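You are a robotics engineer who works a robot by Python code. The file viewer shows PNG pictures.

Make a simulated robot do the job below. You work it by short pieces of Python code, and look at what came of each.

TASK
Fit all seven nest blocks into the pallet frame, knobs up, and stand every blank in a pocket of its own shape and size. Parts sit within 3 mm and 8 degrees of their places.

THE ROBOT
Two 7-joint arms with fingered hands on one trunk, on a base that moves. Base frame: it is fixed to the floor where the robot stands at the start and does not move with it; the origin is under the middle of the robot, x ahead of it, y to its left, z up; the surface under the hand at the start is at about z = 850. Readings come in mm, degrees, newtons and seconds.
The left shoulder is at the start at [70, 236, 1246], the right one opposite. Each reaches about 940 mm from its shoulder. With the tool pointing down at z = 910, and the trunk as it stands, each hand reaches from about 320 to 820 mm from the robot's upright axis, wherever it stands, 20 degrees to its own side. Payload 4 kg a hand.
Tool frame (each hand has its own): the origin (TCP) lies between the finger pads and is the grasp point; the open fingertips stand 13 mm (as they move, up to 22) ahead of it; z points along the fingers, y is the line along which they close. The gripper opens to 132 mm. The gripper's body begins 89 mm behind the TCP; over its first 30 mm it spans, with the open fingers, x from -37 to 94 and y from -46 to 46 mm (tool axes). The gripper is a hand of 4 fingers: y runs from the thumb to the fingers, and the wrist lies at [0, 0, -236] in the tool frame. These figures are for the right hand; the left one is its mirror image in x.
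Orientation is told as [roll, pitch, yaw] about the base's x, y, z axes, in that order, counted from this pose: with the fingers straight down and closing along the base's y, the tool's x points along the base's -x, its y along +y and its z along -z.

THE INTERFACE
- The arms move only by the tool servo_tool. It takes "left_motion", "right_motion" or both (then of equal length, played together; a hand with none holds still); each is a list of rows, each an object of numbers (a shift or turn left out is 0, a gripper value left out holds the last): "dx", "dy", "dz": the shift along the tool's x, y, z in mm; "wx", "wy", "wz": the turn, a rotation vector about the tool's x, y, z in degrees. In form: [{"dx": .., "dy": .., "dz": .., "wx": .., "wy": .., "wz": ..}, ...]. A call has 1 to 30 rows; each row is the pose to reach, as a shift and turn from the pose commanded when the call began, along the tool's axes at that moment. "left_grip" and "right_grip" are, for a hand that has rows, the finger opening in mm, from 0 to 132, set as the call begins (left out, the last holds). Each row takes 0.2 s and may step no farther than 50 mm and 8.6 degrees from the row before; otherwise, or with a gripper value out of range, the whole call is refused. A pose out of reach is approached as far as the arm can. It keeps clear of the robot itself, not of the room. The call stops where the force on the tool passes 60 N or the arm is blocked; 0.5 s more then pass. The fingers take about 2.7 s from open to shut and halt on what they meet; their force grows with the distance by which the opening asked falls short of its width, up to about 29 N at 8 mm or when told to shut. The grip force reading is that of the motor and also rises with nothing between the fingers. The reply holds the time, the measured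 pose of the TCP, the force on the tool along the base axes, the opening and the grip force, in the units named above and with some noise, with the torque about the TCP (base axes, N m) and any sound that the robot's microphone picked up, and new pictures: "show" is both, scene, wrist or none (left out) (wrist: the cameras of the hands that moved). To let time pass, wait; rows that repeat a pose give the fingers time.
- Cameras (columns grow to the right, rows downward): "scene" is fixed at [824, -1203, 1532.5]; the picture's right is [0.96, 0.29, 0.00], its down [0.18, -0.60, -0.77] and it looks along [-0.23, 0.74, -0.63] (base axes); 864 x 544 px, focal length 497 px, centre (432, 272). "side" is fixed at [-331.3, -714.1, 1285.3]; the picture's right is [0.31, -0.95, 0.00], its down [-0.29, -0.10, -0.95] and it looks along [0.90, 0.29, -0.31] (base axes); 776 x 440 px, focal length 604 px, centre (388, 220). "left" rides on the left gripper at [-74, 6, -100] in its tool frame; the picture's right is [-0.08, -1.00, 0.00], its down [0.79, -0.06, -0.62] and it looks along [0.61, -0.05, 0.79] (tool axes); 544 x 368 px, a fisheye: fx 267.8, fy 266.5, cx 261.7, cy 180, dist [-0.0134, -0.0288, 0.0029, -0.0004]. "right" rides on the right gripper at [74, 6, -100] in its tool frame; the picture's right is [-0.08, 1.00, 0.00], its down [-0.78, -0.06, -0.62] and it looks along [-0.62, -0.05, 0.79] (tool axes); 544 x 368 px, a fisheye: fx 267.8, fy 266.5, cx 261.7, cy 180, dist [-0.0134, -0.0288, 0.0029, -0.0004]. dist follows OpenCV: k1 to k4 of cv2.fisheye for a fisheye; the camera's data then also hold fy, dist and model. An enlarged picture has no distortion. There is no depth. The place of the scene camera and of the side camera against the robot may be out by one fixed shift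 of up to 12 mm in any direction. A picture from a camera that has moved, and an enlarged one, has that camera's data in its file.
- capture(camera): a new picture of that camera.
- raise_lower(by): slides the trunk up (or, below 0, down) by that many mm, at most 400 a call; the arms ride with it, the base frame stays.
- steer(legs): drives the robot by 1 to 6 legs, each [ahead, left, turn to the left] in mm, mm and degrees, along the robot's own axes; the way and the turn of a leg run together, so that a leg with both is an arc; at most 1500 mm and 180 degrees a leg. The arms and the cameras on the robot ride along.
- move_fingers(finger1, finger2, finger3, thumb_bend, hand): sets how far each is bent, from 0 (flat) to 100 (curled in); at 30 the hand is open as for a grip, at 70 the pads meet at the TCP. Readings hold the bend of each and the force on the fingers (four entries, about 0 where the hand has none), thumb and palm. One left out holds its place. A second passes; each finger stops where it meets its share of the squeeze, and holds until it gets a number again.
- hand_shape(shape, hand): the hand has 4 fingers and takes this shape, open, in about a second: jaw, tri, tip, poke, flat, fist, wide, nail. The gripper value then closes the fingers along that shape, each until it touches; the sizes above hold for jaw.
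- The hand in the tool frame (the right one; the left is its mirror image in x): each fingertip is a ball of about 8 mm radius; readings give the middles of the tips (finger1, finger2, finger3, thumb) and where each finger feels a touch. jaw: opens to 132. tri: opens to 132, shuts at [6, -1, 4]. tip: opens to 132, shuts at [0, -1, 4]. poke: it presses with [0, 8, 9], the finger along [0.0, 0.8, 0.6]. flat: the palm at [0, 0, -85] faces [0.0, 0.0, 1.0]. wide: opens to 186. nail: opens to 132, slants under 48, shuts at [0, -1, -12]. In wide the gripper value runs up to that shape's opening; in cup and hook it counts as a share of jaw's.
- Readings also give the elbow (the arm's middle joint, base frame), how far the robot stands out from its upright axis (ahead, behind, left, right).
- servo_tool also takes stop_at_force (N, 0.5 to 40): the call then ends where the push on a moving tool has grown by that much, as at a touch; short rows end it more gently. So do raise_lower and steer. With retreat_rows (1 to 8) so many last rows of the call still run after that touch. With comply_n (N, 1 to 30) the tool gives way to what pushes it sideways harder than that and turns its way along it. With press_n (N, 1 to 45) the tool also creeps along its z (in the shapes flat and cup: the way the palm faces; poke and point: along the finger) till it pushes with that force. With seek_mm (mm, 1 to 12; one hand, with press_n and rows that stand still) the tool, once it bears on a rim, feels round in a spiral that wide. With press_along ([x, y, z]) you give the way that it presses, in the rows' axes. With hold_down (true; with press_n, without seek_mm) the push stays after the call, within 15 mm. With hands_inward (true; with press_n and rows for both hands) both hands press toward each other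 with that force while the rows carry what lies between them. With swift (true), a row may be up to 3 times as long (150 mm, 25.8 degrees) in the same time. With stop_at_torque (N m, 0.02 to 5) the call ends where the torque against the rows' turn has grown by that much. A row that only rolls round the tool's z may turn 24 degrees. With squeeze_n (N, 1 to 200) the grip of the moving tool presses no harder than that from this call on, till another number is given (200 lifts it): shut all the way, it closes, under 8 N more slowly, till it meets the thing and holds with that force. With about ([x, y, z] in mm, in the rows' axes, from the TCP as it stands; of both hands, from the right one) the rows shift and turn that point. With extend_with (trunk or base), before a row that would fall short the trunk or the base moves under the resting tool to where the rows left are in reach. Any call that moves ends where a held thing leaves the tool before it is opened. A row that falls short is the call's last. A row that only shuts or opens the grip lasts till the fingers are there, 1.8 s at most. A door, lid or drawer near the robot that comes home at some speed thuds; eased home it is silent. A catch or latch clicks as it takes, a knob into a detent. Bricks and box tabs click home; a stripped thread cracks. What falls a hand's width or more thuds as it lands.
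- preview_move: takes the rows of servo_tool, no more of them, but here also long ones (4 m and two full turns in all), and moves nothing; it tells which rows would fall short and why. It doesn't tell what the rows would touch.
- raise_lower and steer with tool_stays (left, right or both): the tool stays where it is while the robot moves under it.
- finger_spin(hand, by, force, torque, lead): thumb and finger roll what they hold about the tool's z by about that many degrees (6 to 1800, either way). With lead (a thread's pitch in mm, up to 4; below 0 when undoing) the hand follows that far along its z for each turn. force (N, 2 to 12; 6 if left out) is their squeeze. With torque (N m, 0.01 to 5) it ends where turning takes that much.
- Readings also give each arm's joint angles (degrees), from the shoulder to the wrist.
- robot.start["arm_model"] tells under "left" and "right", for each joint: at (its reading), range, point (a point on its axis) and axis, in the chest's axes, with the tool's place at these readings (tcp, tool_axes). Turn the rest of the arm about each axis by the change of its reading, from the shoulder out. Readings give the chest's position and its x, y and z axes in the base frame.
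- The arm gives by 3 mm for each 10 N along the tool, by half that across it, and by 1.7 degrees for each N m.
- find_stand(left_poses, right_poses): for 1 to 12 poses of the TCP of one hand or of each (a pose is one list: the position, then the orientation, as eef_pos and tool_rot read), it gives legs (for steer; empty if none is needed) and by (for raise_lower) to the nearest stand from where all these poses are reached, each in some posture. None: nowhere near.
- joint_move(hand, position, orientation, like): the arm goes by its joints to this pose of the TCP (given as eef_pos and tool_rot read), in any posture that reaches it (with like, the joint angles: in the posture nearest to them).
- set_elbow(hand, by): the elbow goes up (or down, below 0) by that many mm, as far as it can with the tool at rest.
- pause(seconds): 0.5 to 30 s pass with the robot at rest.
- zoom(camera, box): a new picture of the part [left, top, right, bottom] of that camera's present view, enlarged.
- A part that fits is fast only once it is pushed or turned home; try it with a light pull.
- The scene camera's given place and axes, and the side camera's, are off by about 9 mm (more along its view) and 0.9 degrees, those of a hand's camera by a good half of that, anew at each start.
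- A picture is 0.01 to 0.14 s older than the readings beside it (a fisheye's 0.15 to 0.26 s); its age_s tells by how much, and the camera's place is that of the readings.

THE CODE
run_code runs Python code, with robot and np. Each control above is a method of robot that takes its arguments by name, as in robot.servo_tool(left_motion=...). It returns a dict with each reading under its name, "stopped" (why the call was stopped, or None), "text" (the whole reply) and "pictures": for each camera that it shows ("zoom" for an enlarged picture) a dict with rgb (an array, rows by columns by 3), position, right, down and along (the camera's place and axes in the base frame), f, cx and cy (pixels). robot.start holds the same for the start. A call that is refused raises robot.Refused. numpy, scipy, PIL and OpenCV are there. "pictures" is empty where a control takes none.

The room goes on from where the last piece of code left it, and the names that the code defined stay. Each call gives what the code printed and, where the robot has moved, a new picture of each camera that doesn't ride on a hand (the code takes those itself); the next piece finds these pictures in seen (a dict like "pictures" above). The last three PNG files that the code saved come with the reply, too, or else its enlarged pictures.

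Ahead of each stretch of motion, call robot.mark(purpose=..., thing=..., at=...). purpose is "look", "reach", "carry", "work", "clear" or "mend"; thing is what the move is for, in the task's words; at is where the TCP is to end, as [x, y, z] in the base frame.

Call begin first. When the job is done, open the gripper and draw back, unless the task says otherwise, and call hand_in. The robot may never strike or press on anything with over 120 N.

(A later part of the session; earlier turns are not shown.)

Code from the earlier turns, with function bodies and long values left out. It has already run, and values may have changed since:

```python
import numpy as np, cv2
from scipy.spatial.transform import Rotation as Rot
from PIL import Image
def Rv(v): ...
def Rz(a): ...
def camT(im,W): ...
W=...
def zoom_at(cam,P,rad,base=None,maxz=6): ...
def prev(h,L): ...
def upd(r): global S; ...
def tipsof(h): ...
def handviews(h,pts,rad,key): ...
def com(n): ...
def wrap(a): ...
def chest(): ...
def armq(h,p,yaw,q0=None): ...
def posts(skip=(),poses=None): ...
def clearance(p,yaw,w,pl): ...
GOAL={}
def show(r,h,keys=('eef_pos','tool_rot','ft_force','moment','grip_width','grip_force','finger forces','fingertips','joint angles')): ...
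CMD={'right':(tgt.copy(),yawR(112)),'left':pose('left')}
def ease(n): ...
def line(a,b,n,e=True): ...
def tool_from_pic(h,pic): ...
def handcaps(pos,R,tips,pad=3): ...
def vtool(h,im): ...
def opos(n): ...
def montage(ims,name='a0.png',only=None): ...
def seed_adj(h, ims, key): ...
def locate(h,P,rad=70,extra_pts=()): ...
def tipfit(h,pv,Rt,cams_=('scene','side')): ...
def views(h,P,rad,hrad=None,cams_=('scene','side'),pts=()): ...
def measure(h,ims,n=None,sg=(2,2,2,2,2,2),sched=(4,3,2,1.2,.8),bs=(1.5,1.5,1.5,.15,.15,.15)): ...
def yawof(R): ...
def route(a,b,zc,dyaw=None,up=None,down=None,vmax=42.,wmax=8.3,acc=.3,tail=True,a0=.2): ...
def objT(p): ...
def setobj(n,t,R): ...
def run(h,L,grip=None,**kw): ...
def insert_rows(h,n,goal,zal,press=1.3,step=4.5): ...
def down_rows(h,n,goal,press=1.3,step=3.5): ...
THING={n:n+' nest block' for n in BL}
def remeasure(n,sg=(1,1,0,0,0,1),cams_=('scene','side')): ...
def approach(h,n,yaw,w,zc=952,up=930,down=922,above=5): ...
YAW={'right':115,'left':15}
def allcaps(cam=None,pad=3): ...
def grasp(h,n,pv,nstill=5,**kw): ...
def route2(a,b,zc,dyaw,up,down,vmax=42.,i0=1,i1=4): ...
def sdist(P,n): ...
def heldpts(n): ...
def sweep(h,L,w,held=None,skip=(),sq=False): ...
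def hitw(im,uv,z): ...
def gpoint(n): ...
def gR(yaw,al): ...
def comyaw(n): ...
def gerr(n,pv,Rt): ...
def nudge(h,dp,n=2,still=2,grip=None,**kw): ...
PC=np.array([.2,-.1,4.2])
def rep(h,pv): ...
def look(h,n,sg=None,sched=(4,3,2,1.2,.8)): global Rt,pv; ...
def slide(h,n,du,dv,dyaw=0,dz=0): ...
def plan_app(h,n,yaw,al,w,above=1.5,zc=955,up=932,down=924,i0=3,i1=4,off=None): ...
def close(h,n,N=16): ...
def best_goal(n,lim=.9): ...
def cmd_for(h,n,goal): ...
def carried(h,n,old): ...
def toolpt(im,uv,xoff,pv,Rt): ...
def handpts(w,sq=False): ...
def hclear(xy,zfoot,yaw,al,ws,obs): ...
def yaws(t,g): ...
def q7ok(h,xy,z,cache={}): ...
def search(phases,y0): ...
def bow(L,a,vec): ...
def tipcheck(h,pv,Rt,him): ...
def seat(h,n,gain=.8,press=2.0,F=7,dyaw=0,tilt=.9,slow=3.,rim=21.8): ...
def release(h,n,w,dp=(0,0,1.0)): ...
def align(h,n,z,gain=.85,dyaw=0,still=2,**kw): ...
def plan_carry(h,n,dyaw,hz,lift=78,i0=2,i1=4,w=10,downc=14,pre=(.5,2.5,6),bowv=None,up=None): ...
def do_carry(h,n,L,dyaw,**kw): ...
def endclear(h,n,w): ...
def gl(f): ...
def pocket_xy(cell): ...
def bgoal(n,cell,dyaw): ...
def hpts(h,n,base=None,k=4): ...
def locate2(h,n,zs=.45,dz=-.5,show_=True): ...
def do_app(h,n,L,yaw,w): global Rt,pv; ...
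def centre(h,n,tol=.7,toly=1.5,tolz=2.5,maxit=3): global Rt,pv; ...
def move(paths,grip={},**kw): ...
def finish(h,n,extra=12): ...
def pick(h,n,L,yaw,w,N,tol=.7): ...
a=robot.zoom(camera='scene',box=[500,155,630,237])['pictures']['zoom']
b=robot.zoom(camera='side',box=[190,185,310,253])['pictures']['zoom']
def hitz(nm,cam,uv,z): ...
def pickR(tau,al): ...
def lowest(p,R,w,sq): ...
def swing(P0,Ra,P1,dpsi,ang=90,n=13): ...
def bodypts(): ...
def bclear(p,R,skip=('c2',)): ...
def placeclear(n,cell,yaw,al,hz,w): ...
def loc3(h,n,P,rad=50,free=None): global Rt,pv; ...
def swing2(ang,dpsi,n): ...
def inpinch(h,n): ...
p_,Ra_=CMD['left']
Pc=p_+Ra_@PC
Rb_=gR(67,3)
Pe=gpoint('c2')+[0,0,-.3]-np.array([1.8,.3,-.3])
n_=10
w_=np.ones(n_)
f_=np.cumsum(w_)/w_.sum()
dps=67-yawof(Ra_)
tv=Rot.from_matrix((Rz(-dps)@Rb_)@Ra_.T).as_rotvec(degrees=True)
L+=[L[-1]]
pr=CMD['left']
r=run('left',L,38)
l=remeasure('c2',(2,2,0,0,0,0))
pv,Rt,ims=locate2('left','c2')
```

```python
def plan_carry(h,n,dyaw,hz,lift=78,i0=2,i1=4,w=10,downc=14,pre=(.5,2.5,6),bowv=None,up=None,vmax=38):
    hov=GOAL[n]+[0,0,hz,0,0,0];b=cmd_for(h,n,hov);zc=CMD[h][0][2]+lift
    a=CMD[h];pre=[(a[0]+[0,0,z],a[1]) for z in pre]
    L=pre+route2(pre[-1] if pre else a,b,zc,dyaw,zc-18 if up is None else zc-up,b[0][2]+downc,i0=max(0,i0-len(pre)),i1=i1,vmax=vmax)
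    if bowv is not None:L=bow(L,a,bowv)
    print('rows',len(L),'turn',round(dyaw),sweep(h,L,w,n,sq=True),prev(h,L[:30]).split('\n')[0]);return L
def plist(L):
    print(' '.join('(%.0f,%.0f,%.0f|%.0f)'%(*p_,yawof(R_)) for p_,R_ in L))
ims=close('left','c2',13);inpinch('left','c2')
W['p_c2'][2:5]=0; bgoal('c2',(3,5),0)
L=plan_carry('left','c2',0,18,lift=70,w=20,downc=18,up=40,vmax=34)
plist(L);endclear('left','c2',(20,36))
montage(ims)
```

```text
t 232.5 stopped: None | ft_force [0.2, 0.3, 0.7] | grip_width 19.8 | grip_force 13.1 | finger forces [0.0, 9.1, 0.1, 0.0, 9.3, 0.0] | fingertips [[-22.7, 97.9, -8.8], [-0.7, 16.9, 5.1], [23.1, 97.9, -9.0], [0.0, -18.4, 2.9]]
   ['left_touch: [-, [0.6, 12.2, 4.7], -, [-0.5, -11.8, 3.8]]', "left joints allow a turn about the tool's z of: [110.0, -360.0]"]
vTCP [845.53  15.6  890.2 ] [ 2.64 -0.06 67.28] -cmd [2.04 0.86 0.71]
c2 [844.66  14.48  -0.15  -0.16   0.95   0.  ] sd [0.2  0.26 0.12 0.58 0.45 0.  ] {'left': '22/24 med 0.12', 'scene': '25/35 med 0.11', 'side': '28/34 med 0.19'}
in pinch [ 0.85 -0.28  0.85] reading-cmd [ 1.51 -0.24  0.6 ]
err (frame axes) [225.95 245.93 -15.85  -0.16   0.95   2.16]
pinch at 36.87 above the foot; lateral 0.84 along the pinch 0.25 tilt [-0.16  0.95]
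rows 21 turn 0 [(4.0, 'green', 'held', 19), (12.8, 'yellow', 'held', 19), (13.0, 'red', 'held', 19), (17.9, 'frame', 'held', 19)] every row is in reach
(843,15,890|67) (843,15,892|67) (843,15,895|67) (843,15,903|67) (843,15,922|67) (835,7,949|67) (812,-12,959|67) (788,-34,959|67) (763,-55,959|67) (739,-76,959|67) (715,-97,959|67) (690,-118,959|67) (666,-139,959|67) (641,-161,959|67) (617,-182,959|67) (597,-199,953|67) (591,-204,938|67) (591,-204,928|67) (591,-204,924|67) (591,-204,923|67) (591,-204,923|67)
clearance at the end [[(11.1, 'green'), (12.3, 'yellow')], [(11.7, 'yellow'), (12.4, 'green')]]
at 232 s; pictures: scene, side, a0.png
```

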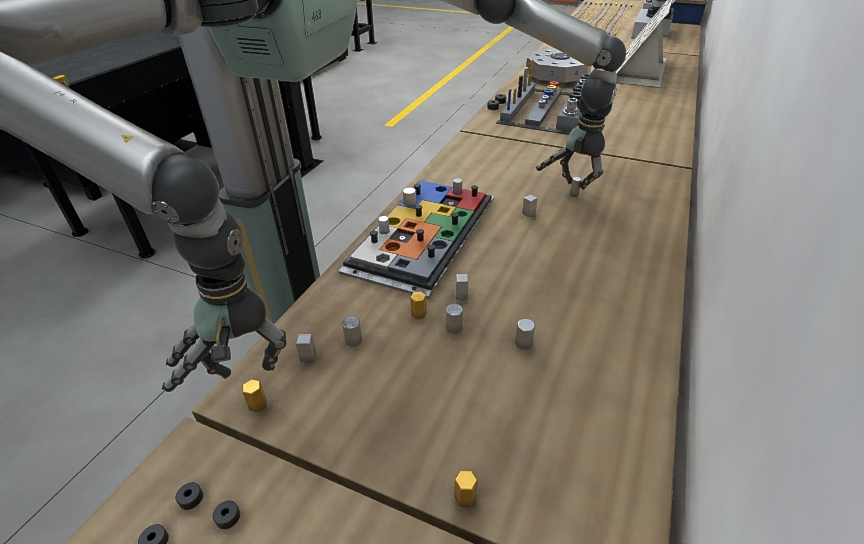

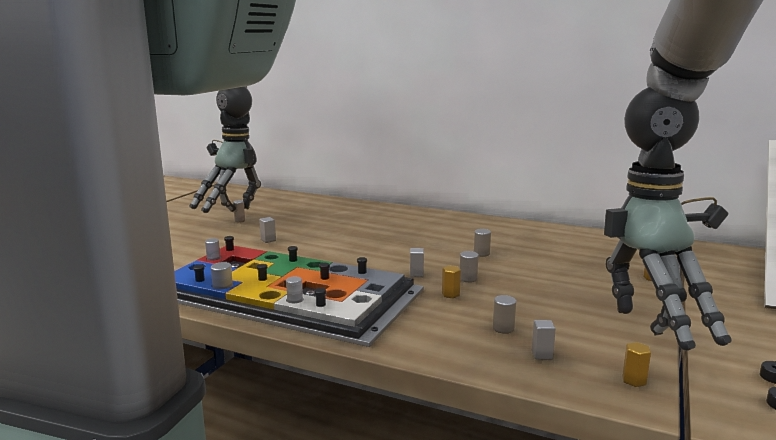

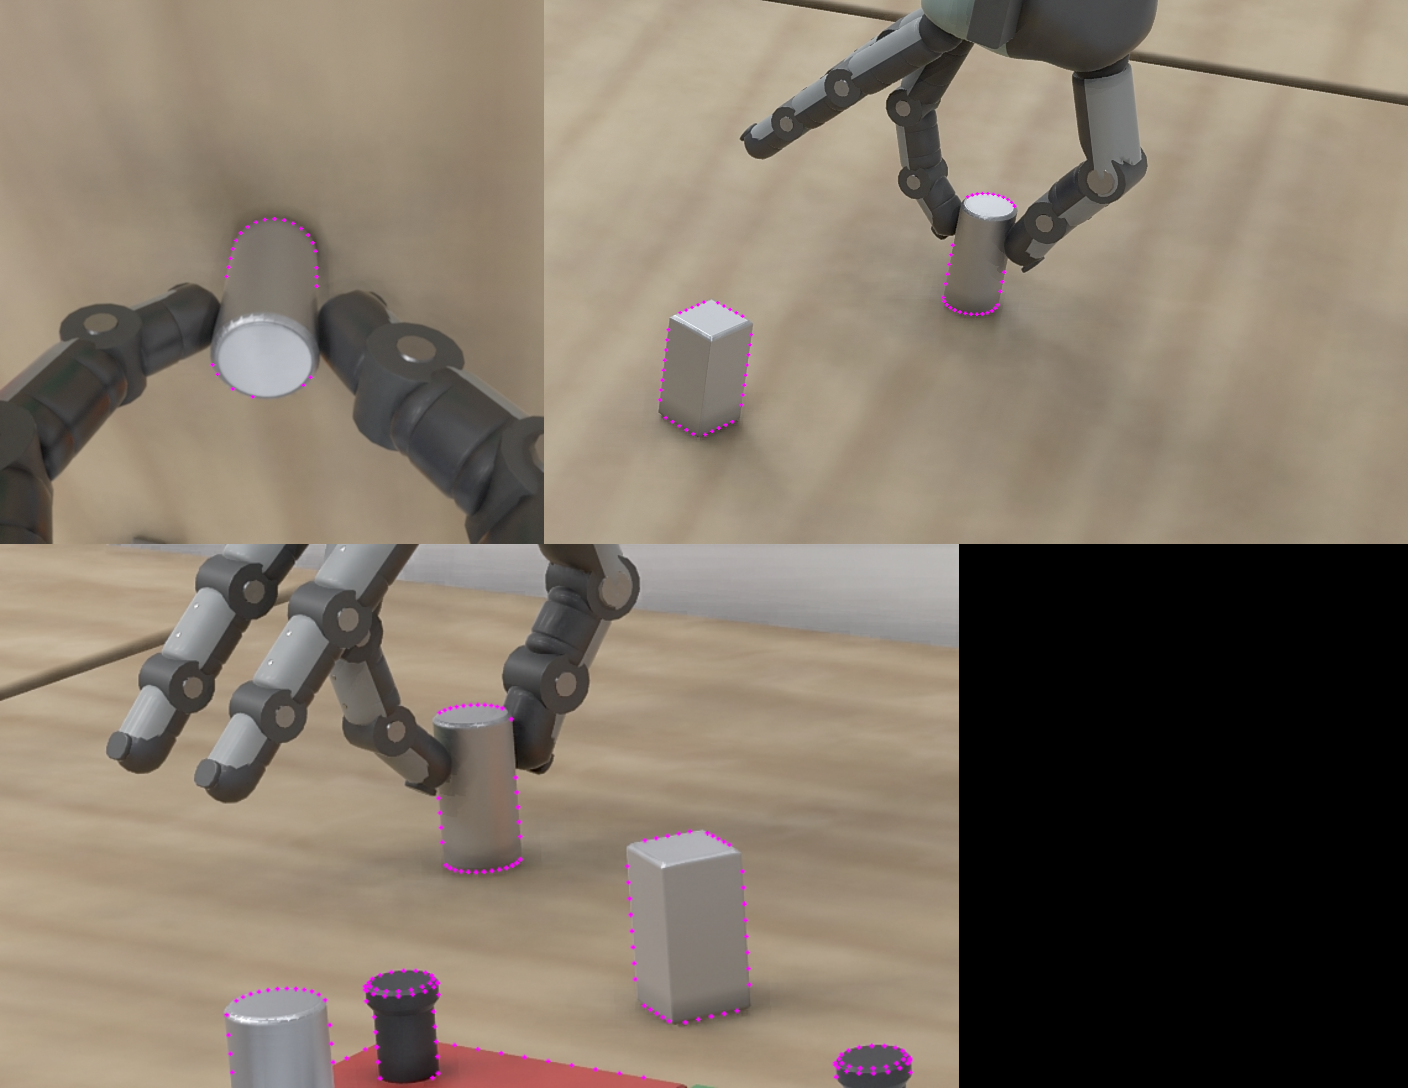

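```python
p_,R_,ims=locate2('left','c2');print('in pinch',gerr('c2',p_,R_))
def cropat(cam,P,rad,size=520):
    pic=zoom_at(cam,np.array(P,float),rad);c=camT(dict(pic=pic,cam=cam),W)
    q=c[1].T@(np.array(P,float)-c[0]);u=c[3]+c[2]*q[0]/q[2];v=c[4]+c[2]*q[1]/q[2];hh=rad*c[2]/q[2]
    return np.array(Image.fromarray(pic['rgb']).crop((int(u-hh),int(v-hh),int(u+hh),int(v+hh))).resize((size,size),Image.LANCZOS))
T_=[cropat('left',opos('c2')+[0,0,36],30),cropat('scene',opos('c2')+[0,0,25],34),cropat('side',opos('c2')+[0,0,25],34),
    cropat('scene',opos('c1')+[0,0,30],34),cropat('scene',opos('c3')+[0,0,30],34),cropat('side',opos('c3')+[0,0,30],34),
    cropat('scene',opos('c5')+[0,0,25],36),cropat('side',opos('c5')+[0,0,25],36),cropat('side',opos('c1')+[0,0,30],34)]
Image.fromarray(np.vstack([np.hstack(T_[i:i+3]) for i in(0,3,6)])).save('a0.png')
```

```text
vTCP [845.35  15.31 889.77] [ 2.64 -0.09 67.21] -cmd [1.86 0.57 0.27] -reading [ 0.35  0.81 -0.33] sd [0.13 0.18 0.22] ['q1', 'red', 'green', 'blue'] {'left': '72/94 med 0.14'}
in pinch [0.84 0.21 0.28]
at 232 s; pictures: a0.png
```

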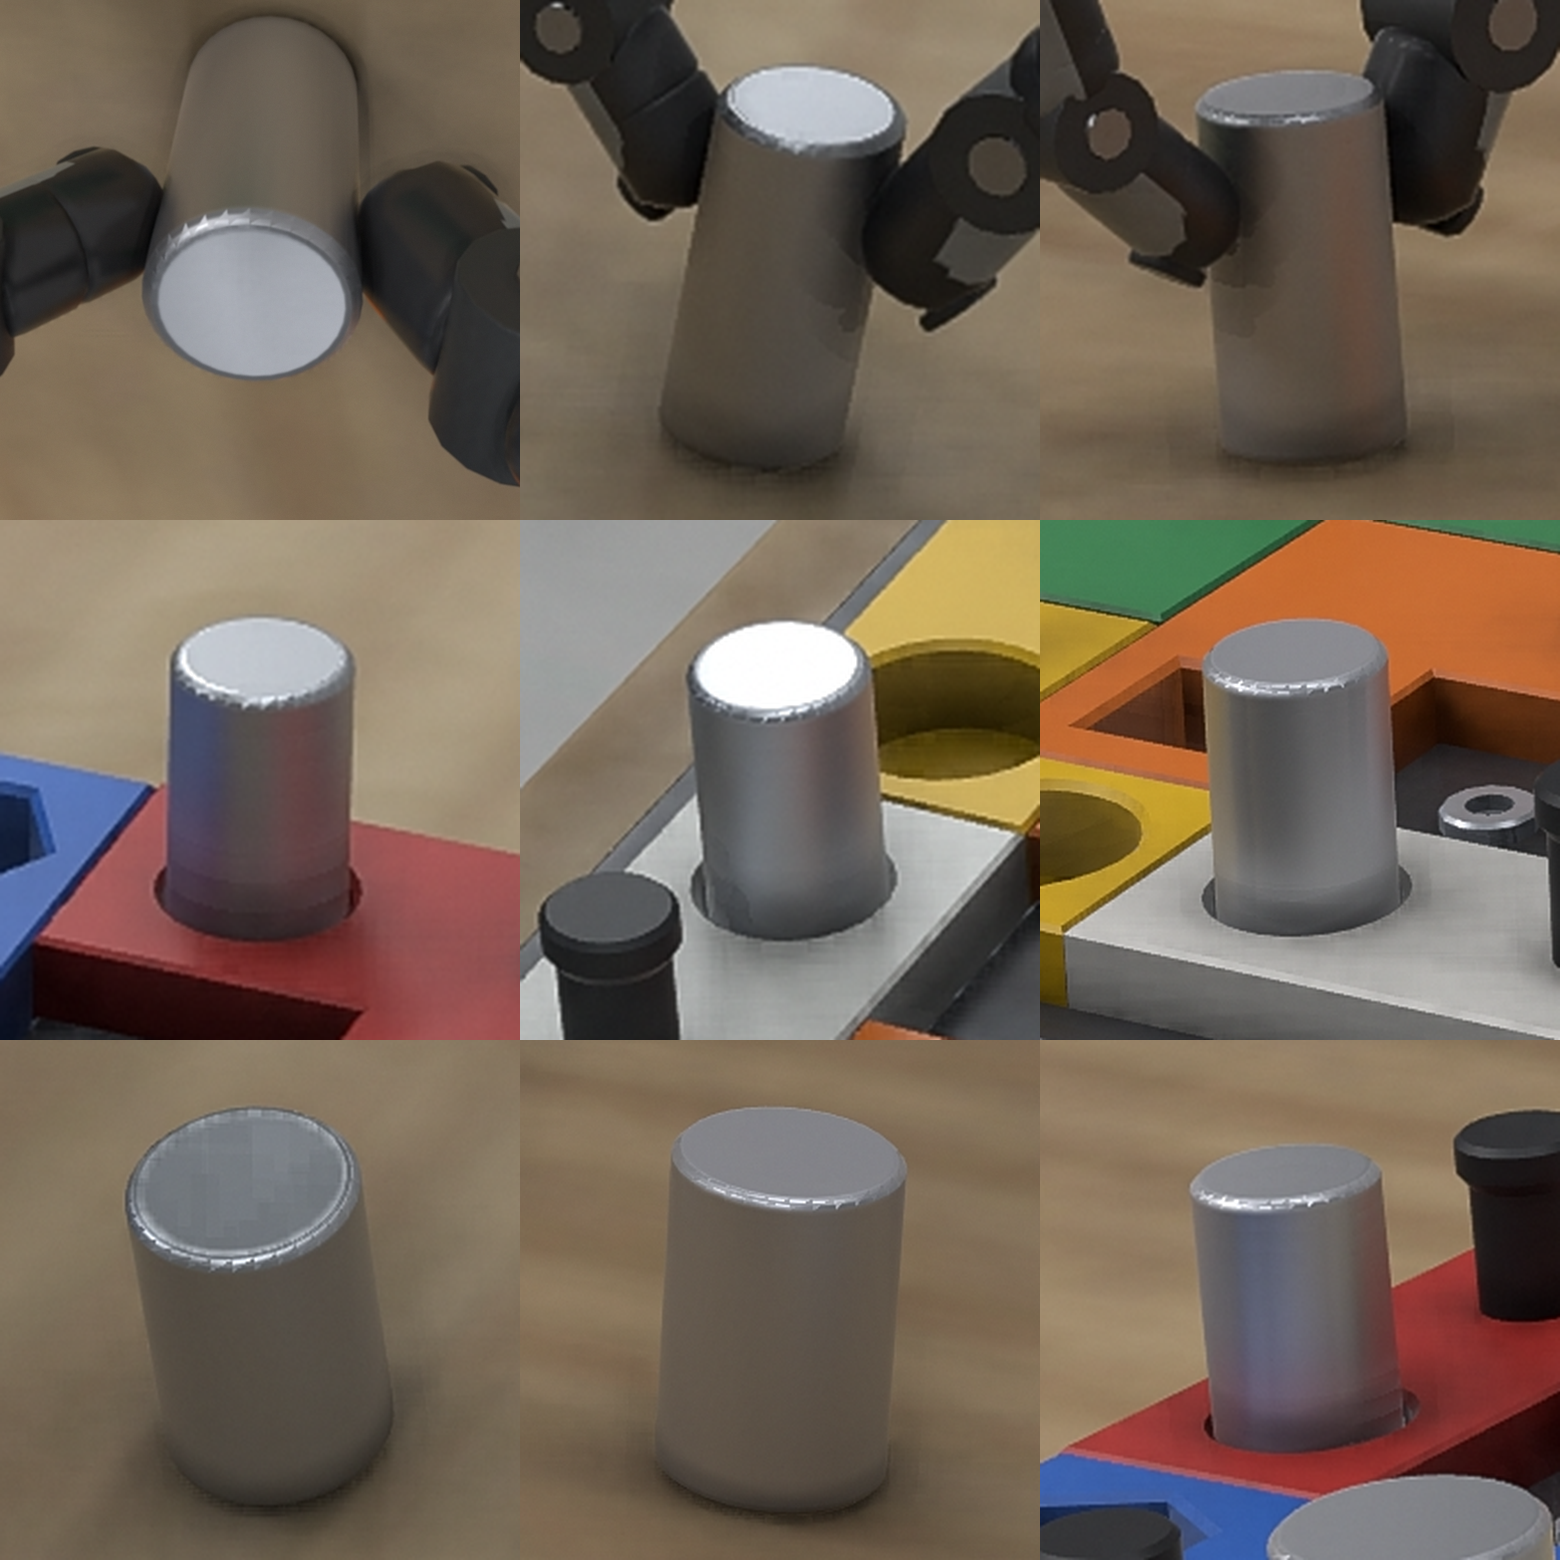

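```python
def cropz(cam,P,rad,size=760):
    pic=zoom_at(cam,np.array(P,float),rad)
    if pic is None:return np.zeros((size,size,3),np.uint8)
    c=camT(dict(pic=pic,cam=cam),W)
    q=c[1].T@(np.array(P,float)-c[0]);u=c[3]+c[2]*q[0]/q[2];v=c[4]+c[2]*q[1]/q[2];hh=rad*c[2]/q[2]
    return np.array(Image.fromarray(pic['rgb']).crop((int(u-hh),int(v-hh),int(u+hh),int(v+hh))).resize((size,size),Image.LANCZOS))
A1=np.array(Image.fromarray(a['rgb']).crop((350,200,500,350)).resize((760,760),Image.LANCZOS))
B1=np.array(Image.fromarray(b['rgb']).crop((290,150,450,310)).resize((760,760),Image.LANCZOS))
T_=[cropz('left',opos('c2')+[0,0,47],16),cropz('right',opos('c5')+[0,0,47],22),A1,B1]
Image.fromarray(np.vstack([np.hstack(T_[i:i+2]) for i in(0,2)])).save('a0.png')
Image.fromarray(robot.capture(camera='right')['pictures']['right']['rgb']).save('a1.png')
```

```text
at 232 s; pictures: a0.png, a1.png
```

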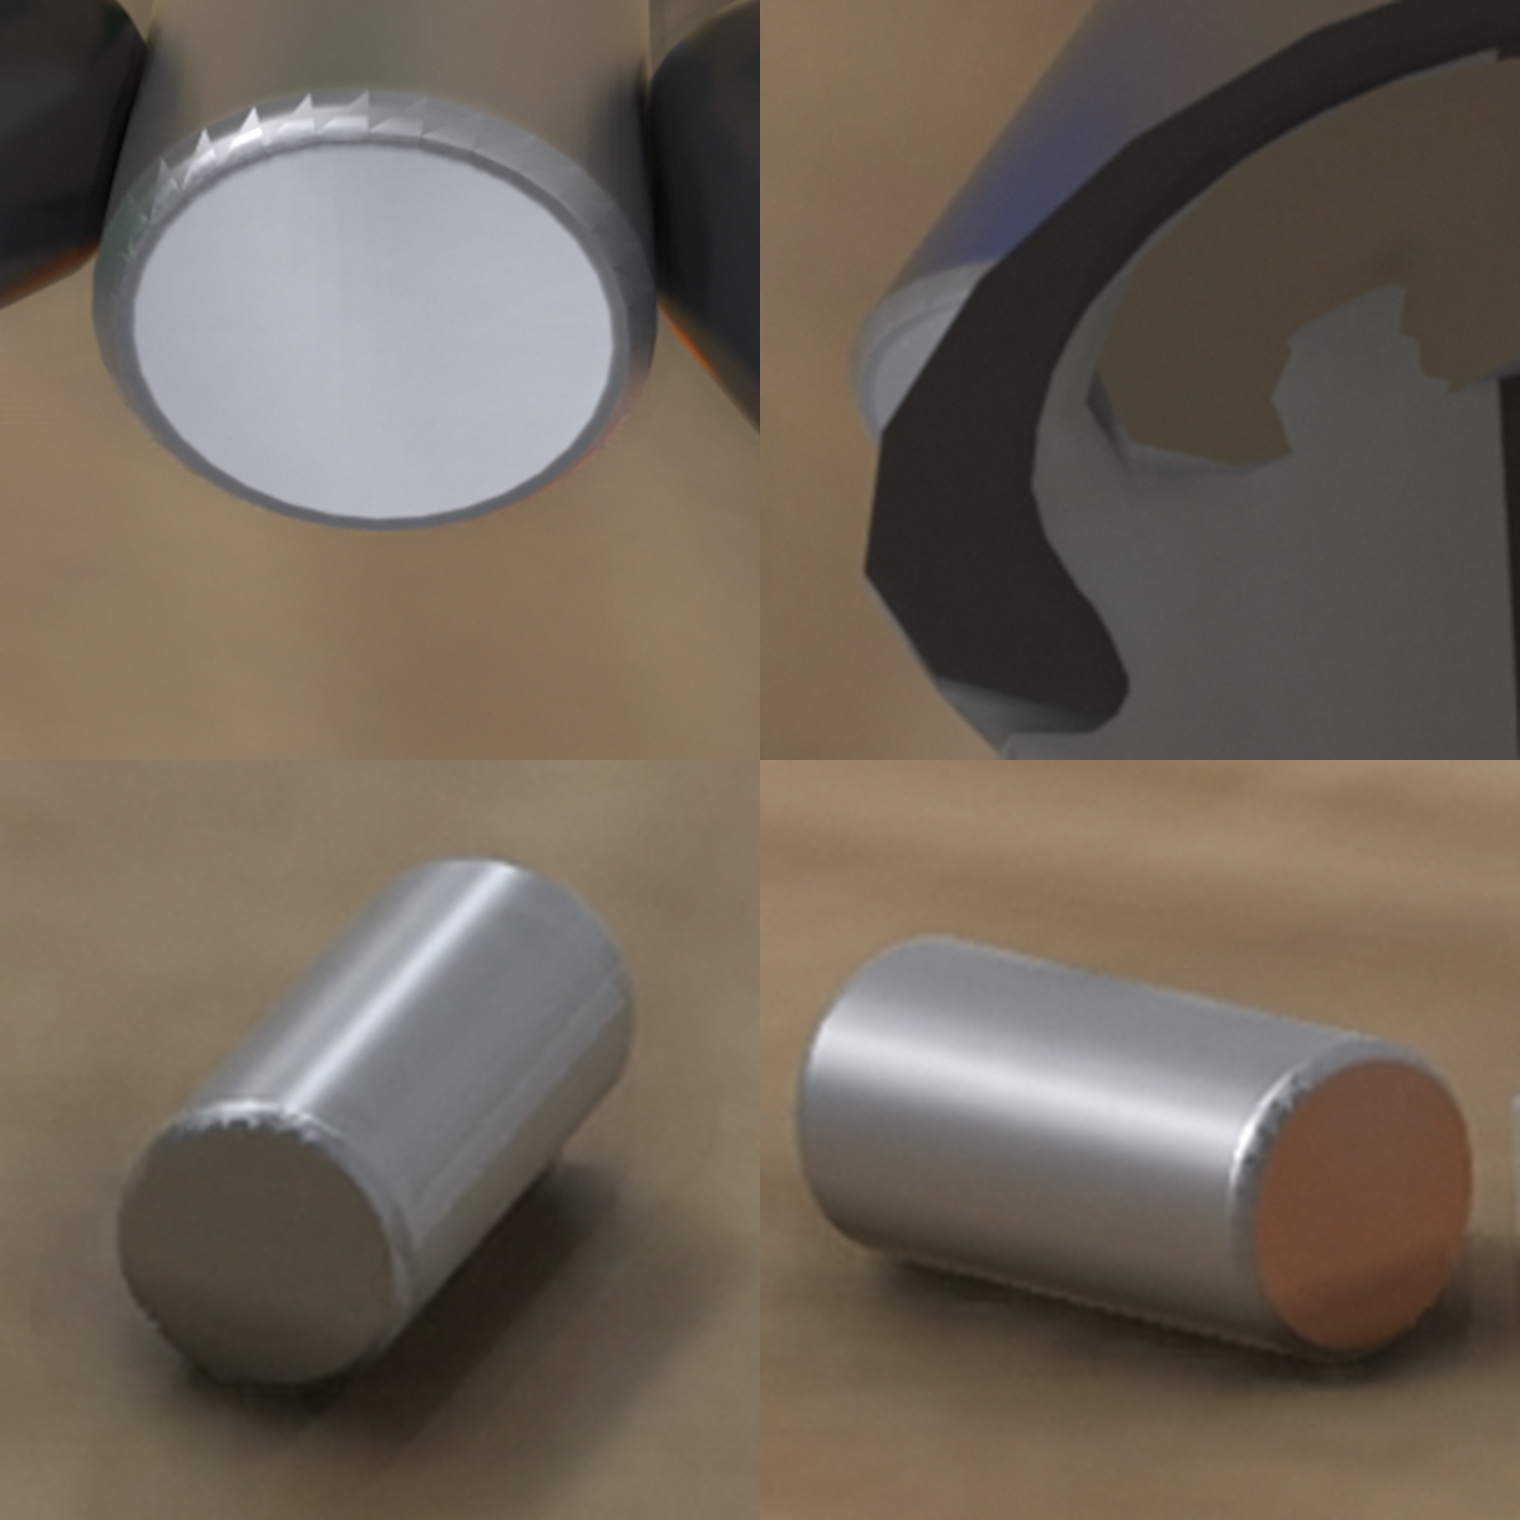

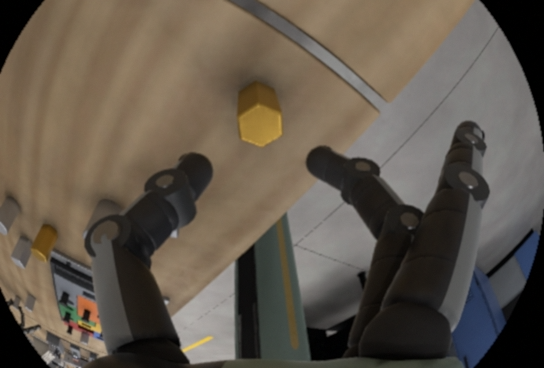

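```python
robot.mark(purpose='mend',thing=THING['c2'],at=[float(v) for v in CMD['left'][0]])
p_,Ra_=CMD['left'];b_=(p_+Ra_@np.array([1.15,0,0.3]),Ra_)
r=move({'left':[(p_,Ra_)]*3+[b_]*3},{'left':29});show(r,'left',('ft_force','grip_width','finger forces'))
l=remeasure('c2',(1,1,0,0,0,0))
pv,Rt,ims=locate2('left','c2');print('in pinch',gerr('c2',pv,Rt))
tipcheck('left',pv,Rt,ims[0])
```

```text
t 234.6 stopped: None | ft_force [0.4, -0.2, 0.7] | grip_width 28.6 | finger forces [0.0, 0.0, 0.0, 0.0, 0.0, 0.0]
   ["left joints allow a turn about the tool's z of: [110.0, -360.0]"]
c2 now [844.76  14.43   0.     0.     0.     0.  ] vs goal [252.39 218.77 -15.7    0.     0.     0.  ] {'scene': '28/38 med 0.17', 'side': '34/37 med 0.13'}
vTCP [845.4   13.88 889.13] [ 2.61 -0.06 67.22] -cmd [ 2.38  0.19 -0.06] -reading [0.1  0.78 0.23] sd [0.12 0.18 0.22] ['q1', 'red', 'green', 'blue'] {'left': '76/91 med 0.17'}
in pinch [-0.46  0.73 -0.33]
tip 1 in tool [ 0.07 22.47  5.72] {'scene': '14/17 med 0.13', 'side': '14/17 med 0.24', 'left': '17/17 med 0.12'}
tip 3 in tool [  0.1  -24.43   4.18] {'scene': '13/17 med 0.17', 'side': '10/17 med 0.30', 'left': '16/17 med 0.11'}
at 235 s; pictures: scene, side, a1.png
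```

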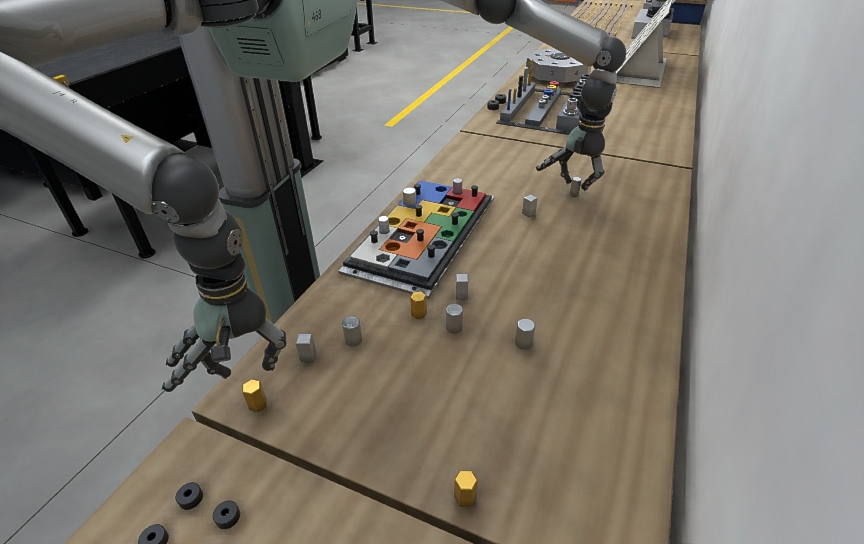

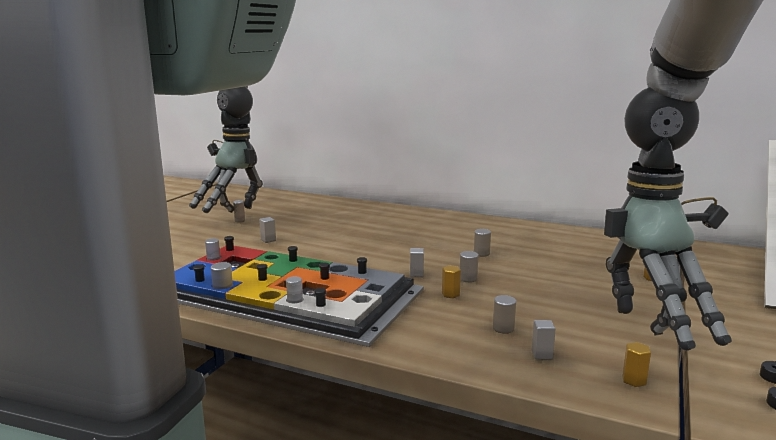

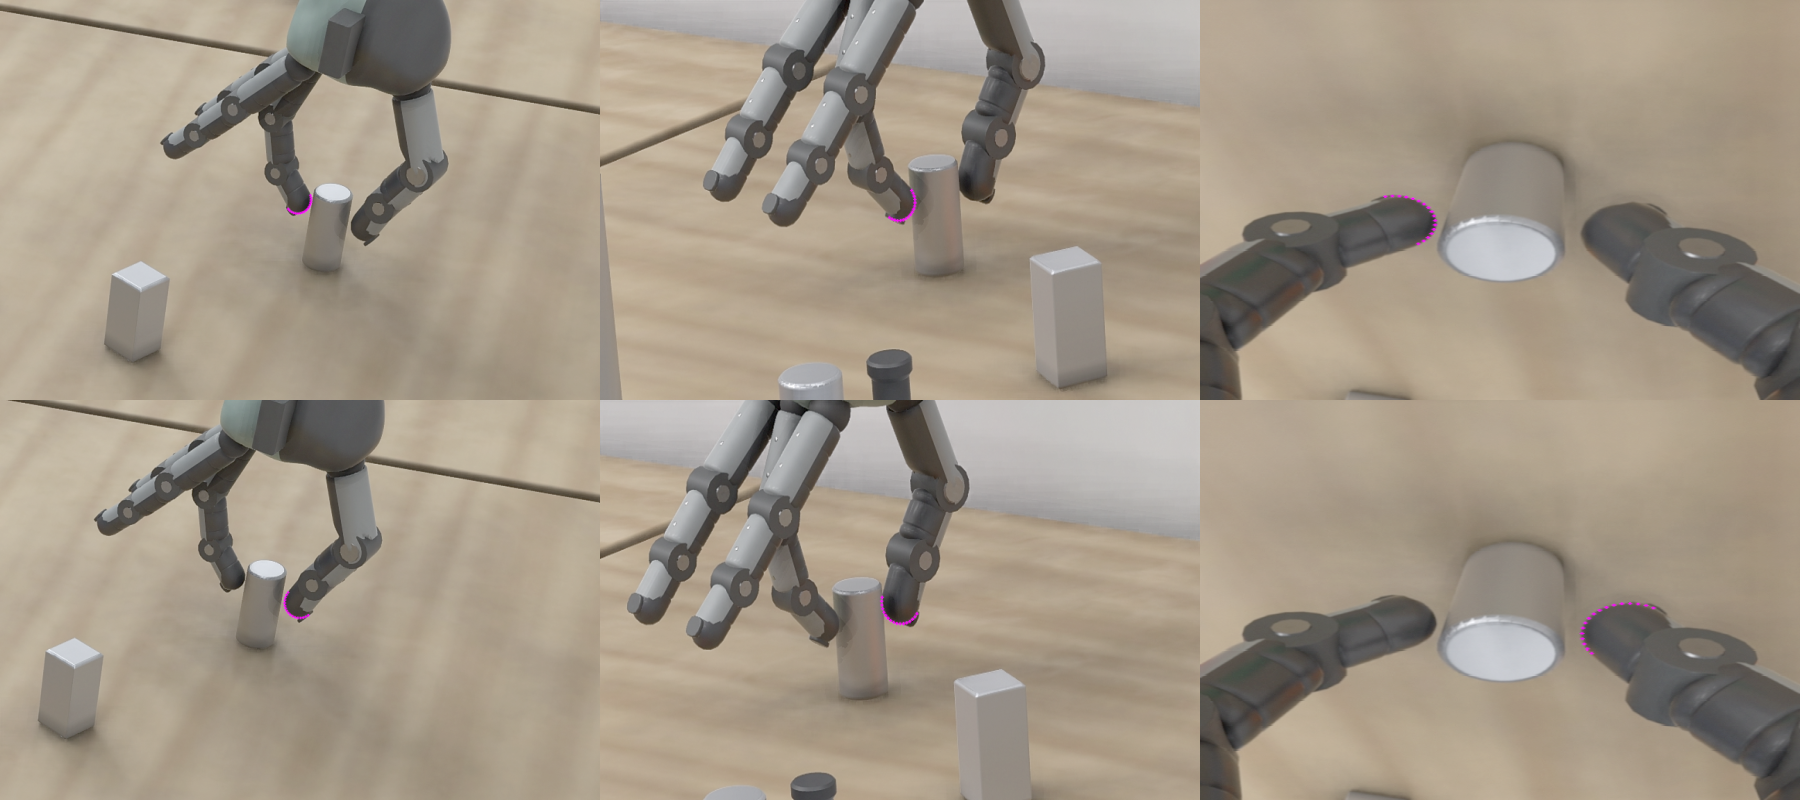

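```python
ims=close('left','c2',13);inpinch('left','c2')
W['p_c2'][2:5]=0; bgoal('c2',(3,5),0)
L=plan_carry('left','c2',0,18,lift=70,w=20,downc=18,up=40,vmax=34)
plist(L);endclear('left','c2',(20,36))
```

```text
t 235.9 stopped: None | ft_force [0.3, -0.1, 0.3] | grip_width 19.8 | grip_force 12.5 | finger forces [0.1, 11.3, 0.0, 0.0, 11.1, 0.1] | fingertips [[-23.2, 95.2, -5.1], [0.0, 16.6, 5.5], [23.5, 92.2, -4.6], [0.1, -19.0, 3.4]]
   ['left_touch: [-, [0.2, 12.0, 4.1], -, [-0.1, -11.6, 3.6]]', "left joints allow a turn about the tool's z of: [110.0, -360.0]"]
vTCP [845.77  14.22 889.52] [ 2.61 -0.16 67.34] -cmd [2.74 0.54 0.32]
c2 [844.97  14.19  -0.17  -0.42   0.54   0.  ] sd [0.19 0.26 0.12 0.56 0.42 0.  ] {'left': '22/26 med 0.14', 'scene': '28/35 med 0.08', 'side': '28/33 med 0.19'}
in pinch [-0.22  0.41  0.21] reading-cmd [ 2.28 -0.58 -0.7 ]
err (frame axes) [226.28 245.68 -15.87  -0.42   0.54   0.  ]
pinch at 36.19 above the foot; lateral -0.22 along the pinch -0.42 tilt [-0.42  0.54]
rows 21 turn 0 [(4.0, 'green', 'held', 19), (12.8, 'yellow', 'held', 19), (13.0, 'red', 'held', 19), (17.9, 'frame', 'held', 19)] every row is in reach
(843,14,890|67) (843,14,892|67) (843,14,895|67) (843,14,903|67) (843,14,922|67) (835,6,949|67) (812,-13,959|67) (787,-35,959|67) (763,-56,959|67) (738,-77,959|67) (714,-98,959|67) (689,-119,959|67) (665,-140,959|67) (641,-161,959|67) (616,-183,959|67) (596,-200,953|67) (590,-205,938|67) (590,-205,928|67) (590,-205,924|67) (590,-205,923|67) (590,-205,923|67)
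clearance at the end [[(10.4, 'green'), (11.7, 'yellow')], [(11.0, 'yellow'), (11.7, 'green')]]
at 236 s; pictures: scene, side, 1145_zoom.png, 1147_zoom.png, 1149_zoom.png
```

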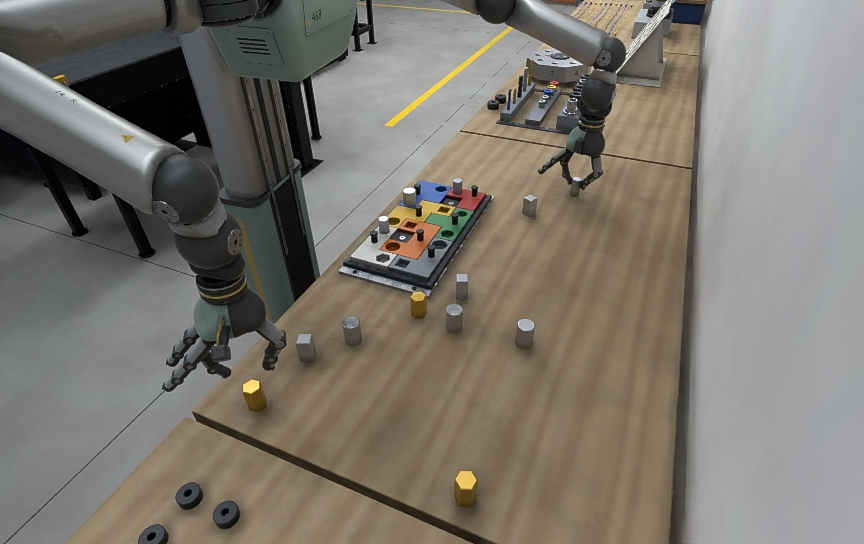

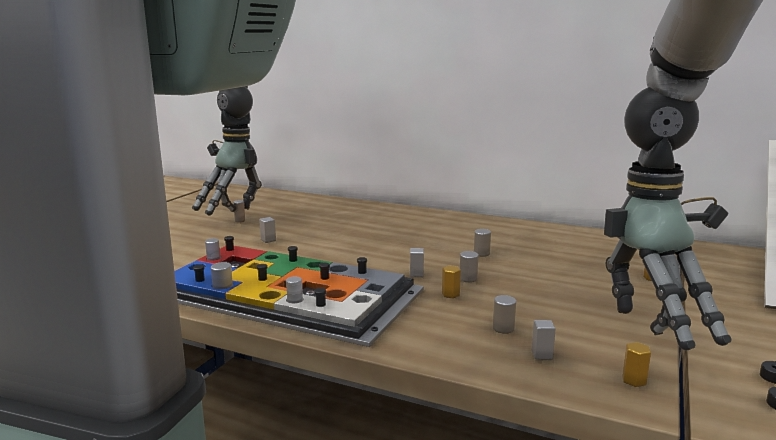

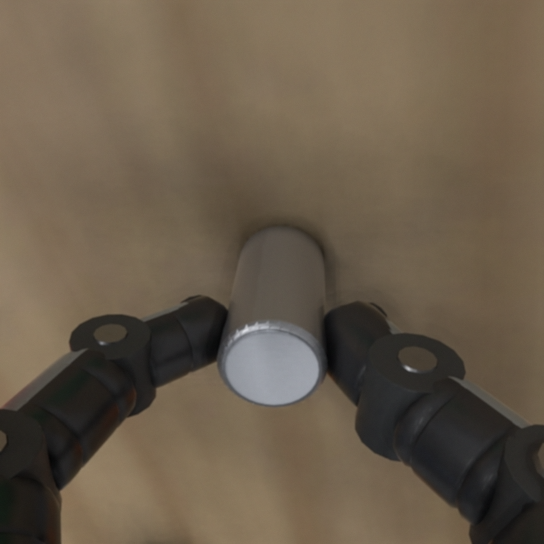

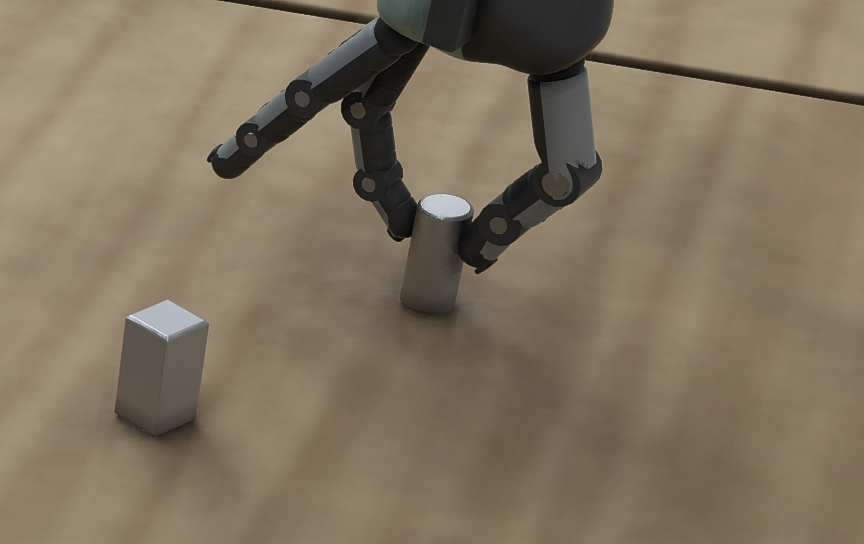

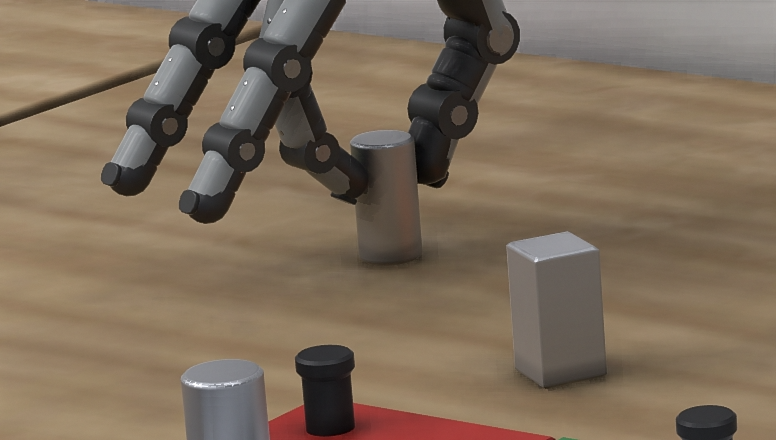

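```python
L=plan_carry('left','c2',0,19,lift=70,w=20,downc=18,up=40,vmax=34)
ims=do_carry('left','c2',L,0);inpinch('left','c2')
montage(ims)
```

```text
rows 21 turn 0 [(5.0, 'green', 'held', 19), (13.2, 'yellow', 'held', 19), (13.4, 'red', 'held', 19), (18.7, 'frame', 'held', 19)] every row is in reach
t 240.3 stopped: None | eef_pos [592.4, -207.0, 922.5] | tool_rot [2.7, -0.1, 67.2] | ft_force [-0.6, 0.2, -1.6] | grip_width 19.9 | finger forces [0.0, 12.2, 0.0, 0.0, 12.1, 0.0] | joint angles [84.8, 16.9, -115.4, 108.5, -66.7, -10.7, -22.6]
   ['left_touch: [-, [0.6, 11.4, 4.4], -, [-0.8, -12.6, 3.0]]', "left joints allow a turn about the tool's z of: [160.0, -200.0]"]
vTCP [ 591.84 -206.65  920.81] [ 2.78  0.   67.36] -cmd [ 1.42 -1.81 -3.09]
c2 [ 591.99 -205.52   33.78    0.19   -0.06   -0.  ] sd [0.13 0.14 0.08 0.39 0.35 0.  ] {'left': '24/27 med 0.06', 'scene': '30/32 med 0.08', 'side': '34/34 med 0.15'}
in pinch [-1.18  0.31 -2.45] reading-cmd [ 1.98 -2.16 -1.4 ]
err (frame axes) [-0.24 -1.21 18.08  0.19 -0.06  0.  ]
pinch at 33.54 above the foot; lateral -1.19 along the pinch -0.19 tilt [ 0.19 -0.06]
at 240 s; pictures: scene, side, a0.png
```

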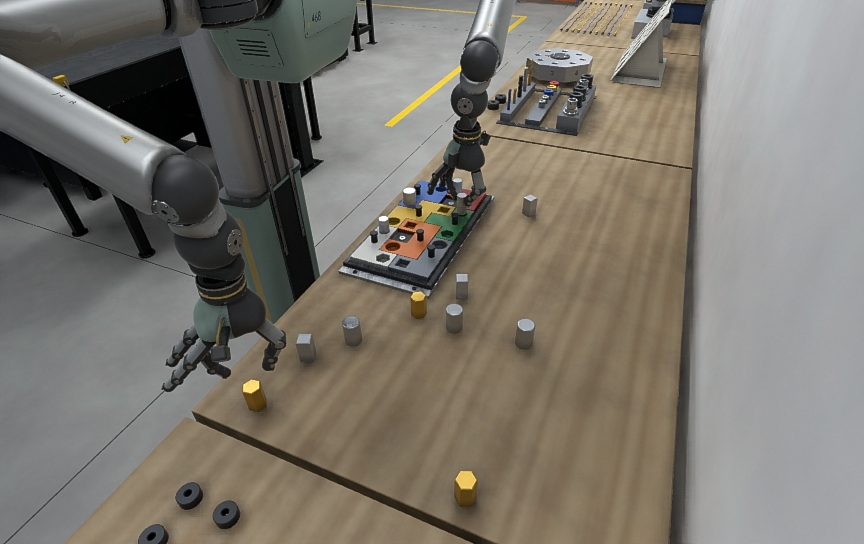

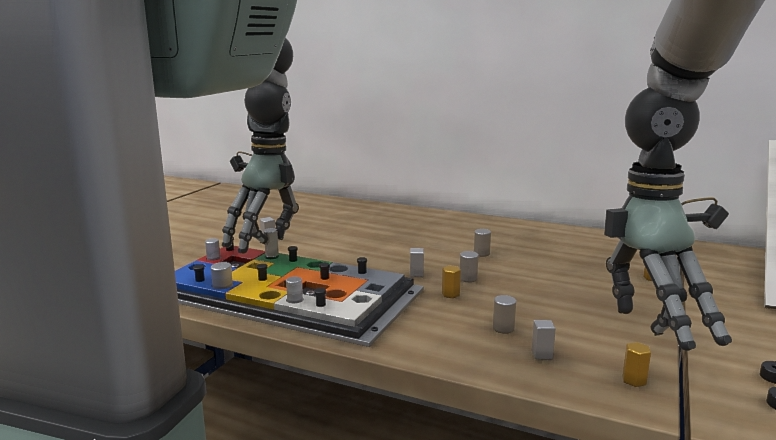

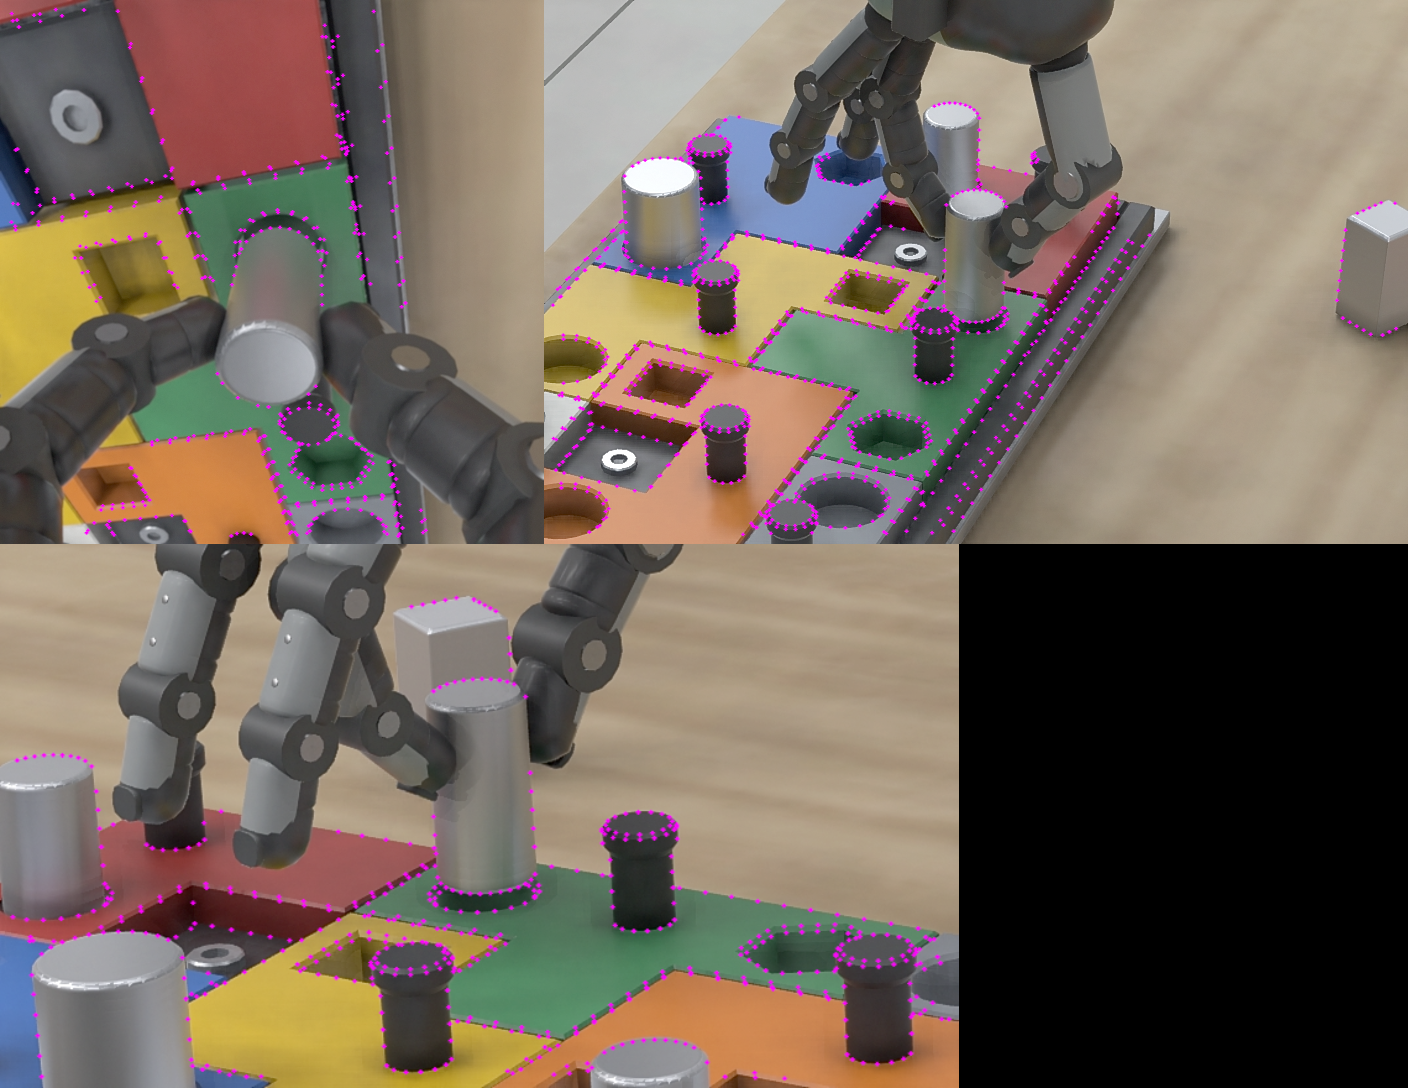

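```python
ims=seat('left','c2',gain=.85,tilt=0,slow=3.2,F=6,rim=14,press=1.4)
montage(ims)
```

```text
t 242.7 stopped: None | ft_force [0.4, 0.0, 0.5] | moment [0.03, 0.03, 0.03] | finger forces [0.0, 12.6, 0.0, 0.0, 12.7, 0.0]
   ['left_touch: [-, [0.2, 12.6, 3.7], -, [-1.3, -11.8, 3.6]]', "left joints allow a turn about the tool's z of: [160.0, -200.0]"]
vTCP [ 592.73 -205.01  903.74] [ 2.55  0.03 67.31] -cmd [ 1.99 -1.17 -0.67]
c2 [ 592.83 -204.45   16.04    0.33   -0.4    -0.  ] sd [0.44 0.51 0.11 0.89 0.77 0.  ] {'left': '7/9 med 0.18', 'scene': '13/15 med 0.08', 'side': '17/17 med 0.04'}
in pinch [-0.47  0.27 -1.78] reading-cmd [ 2.66 -0.96  0.98]
err (frame axes) [ 0.47 -0.06  0.34  0.33 -0.4   0.  ]
at 243 s; pictures: scene, side, a0.png
```

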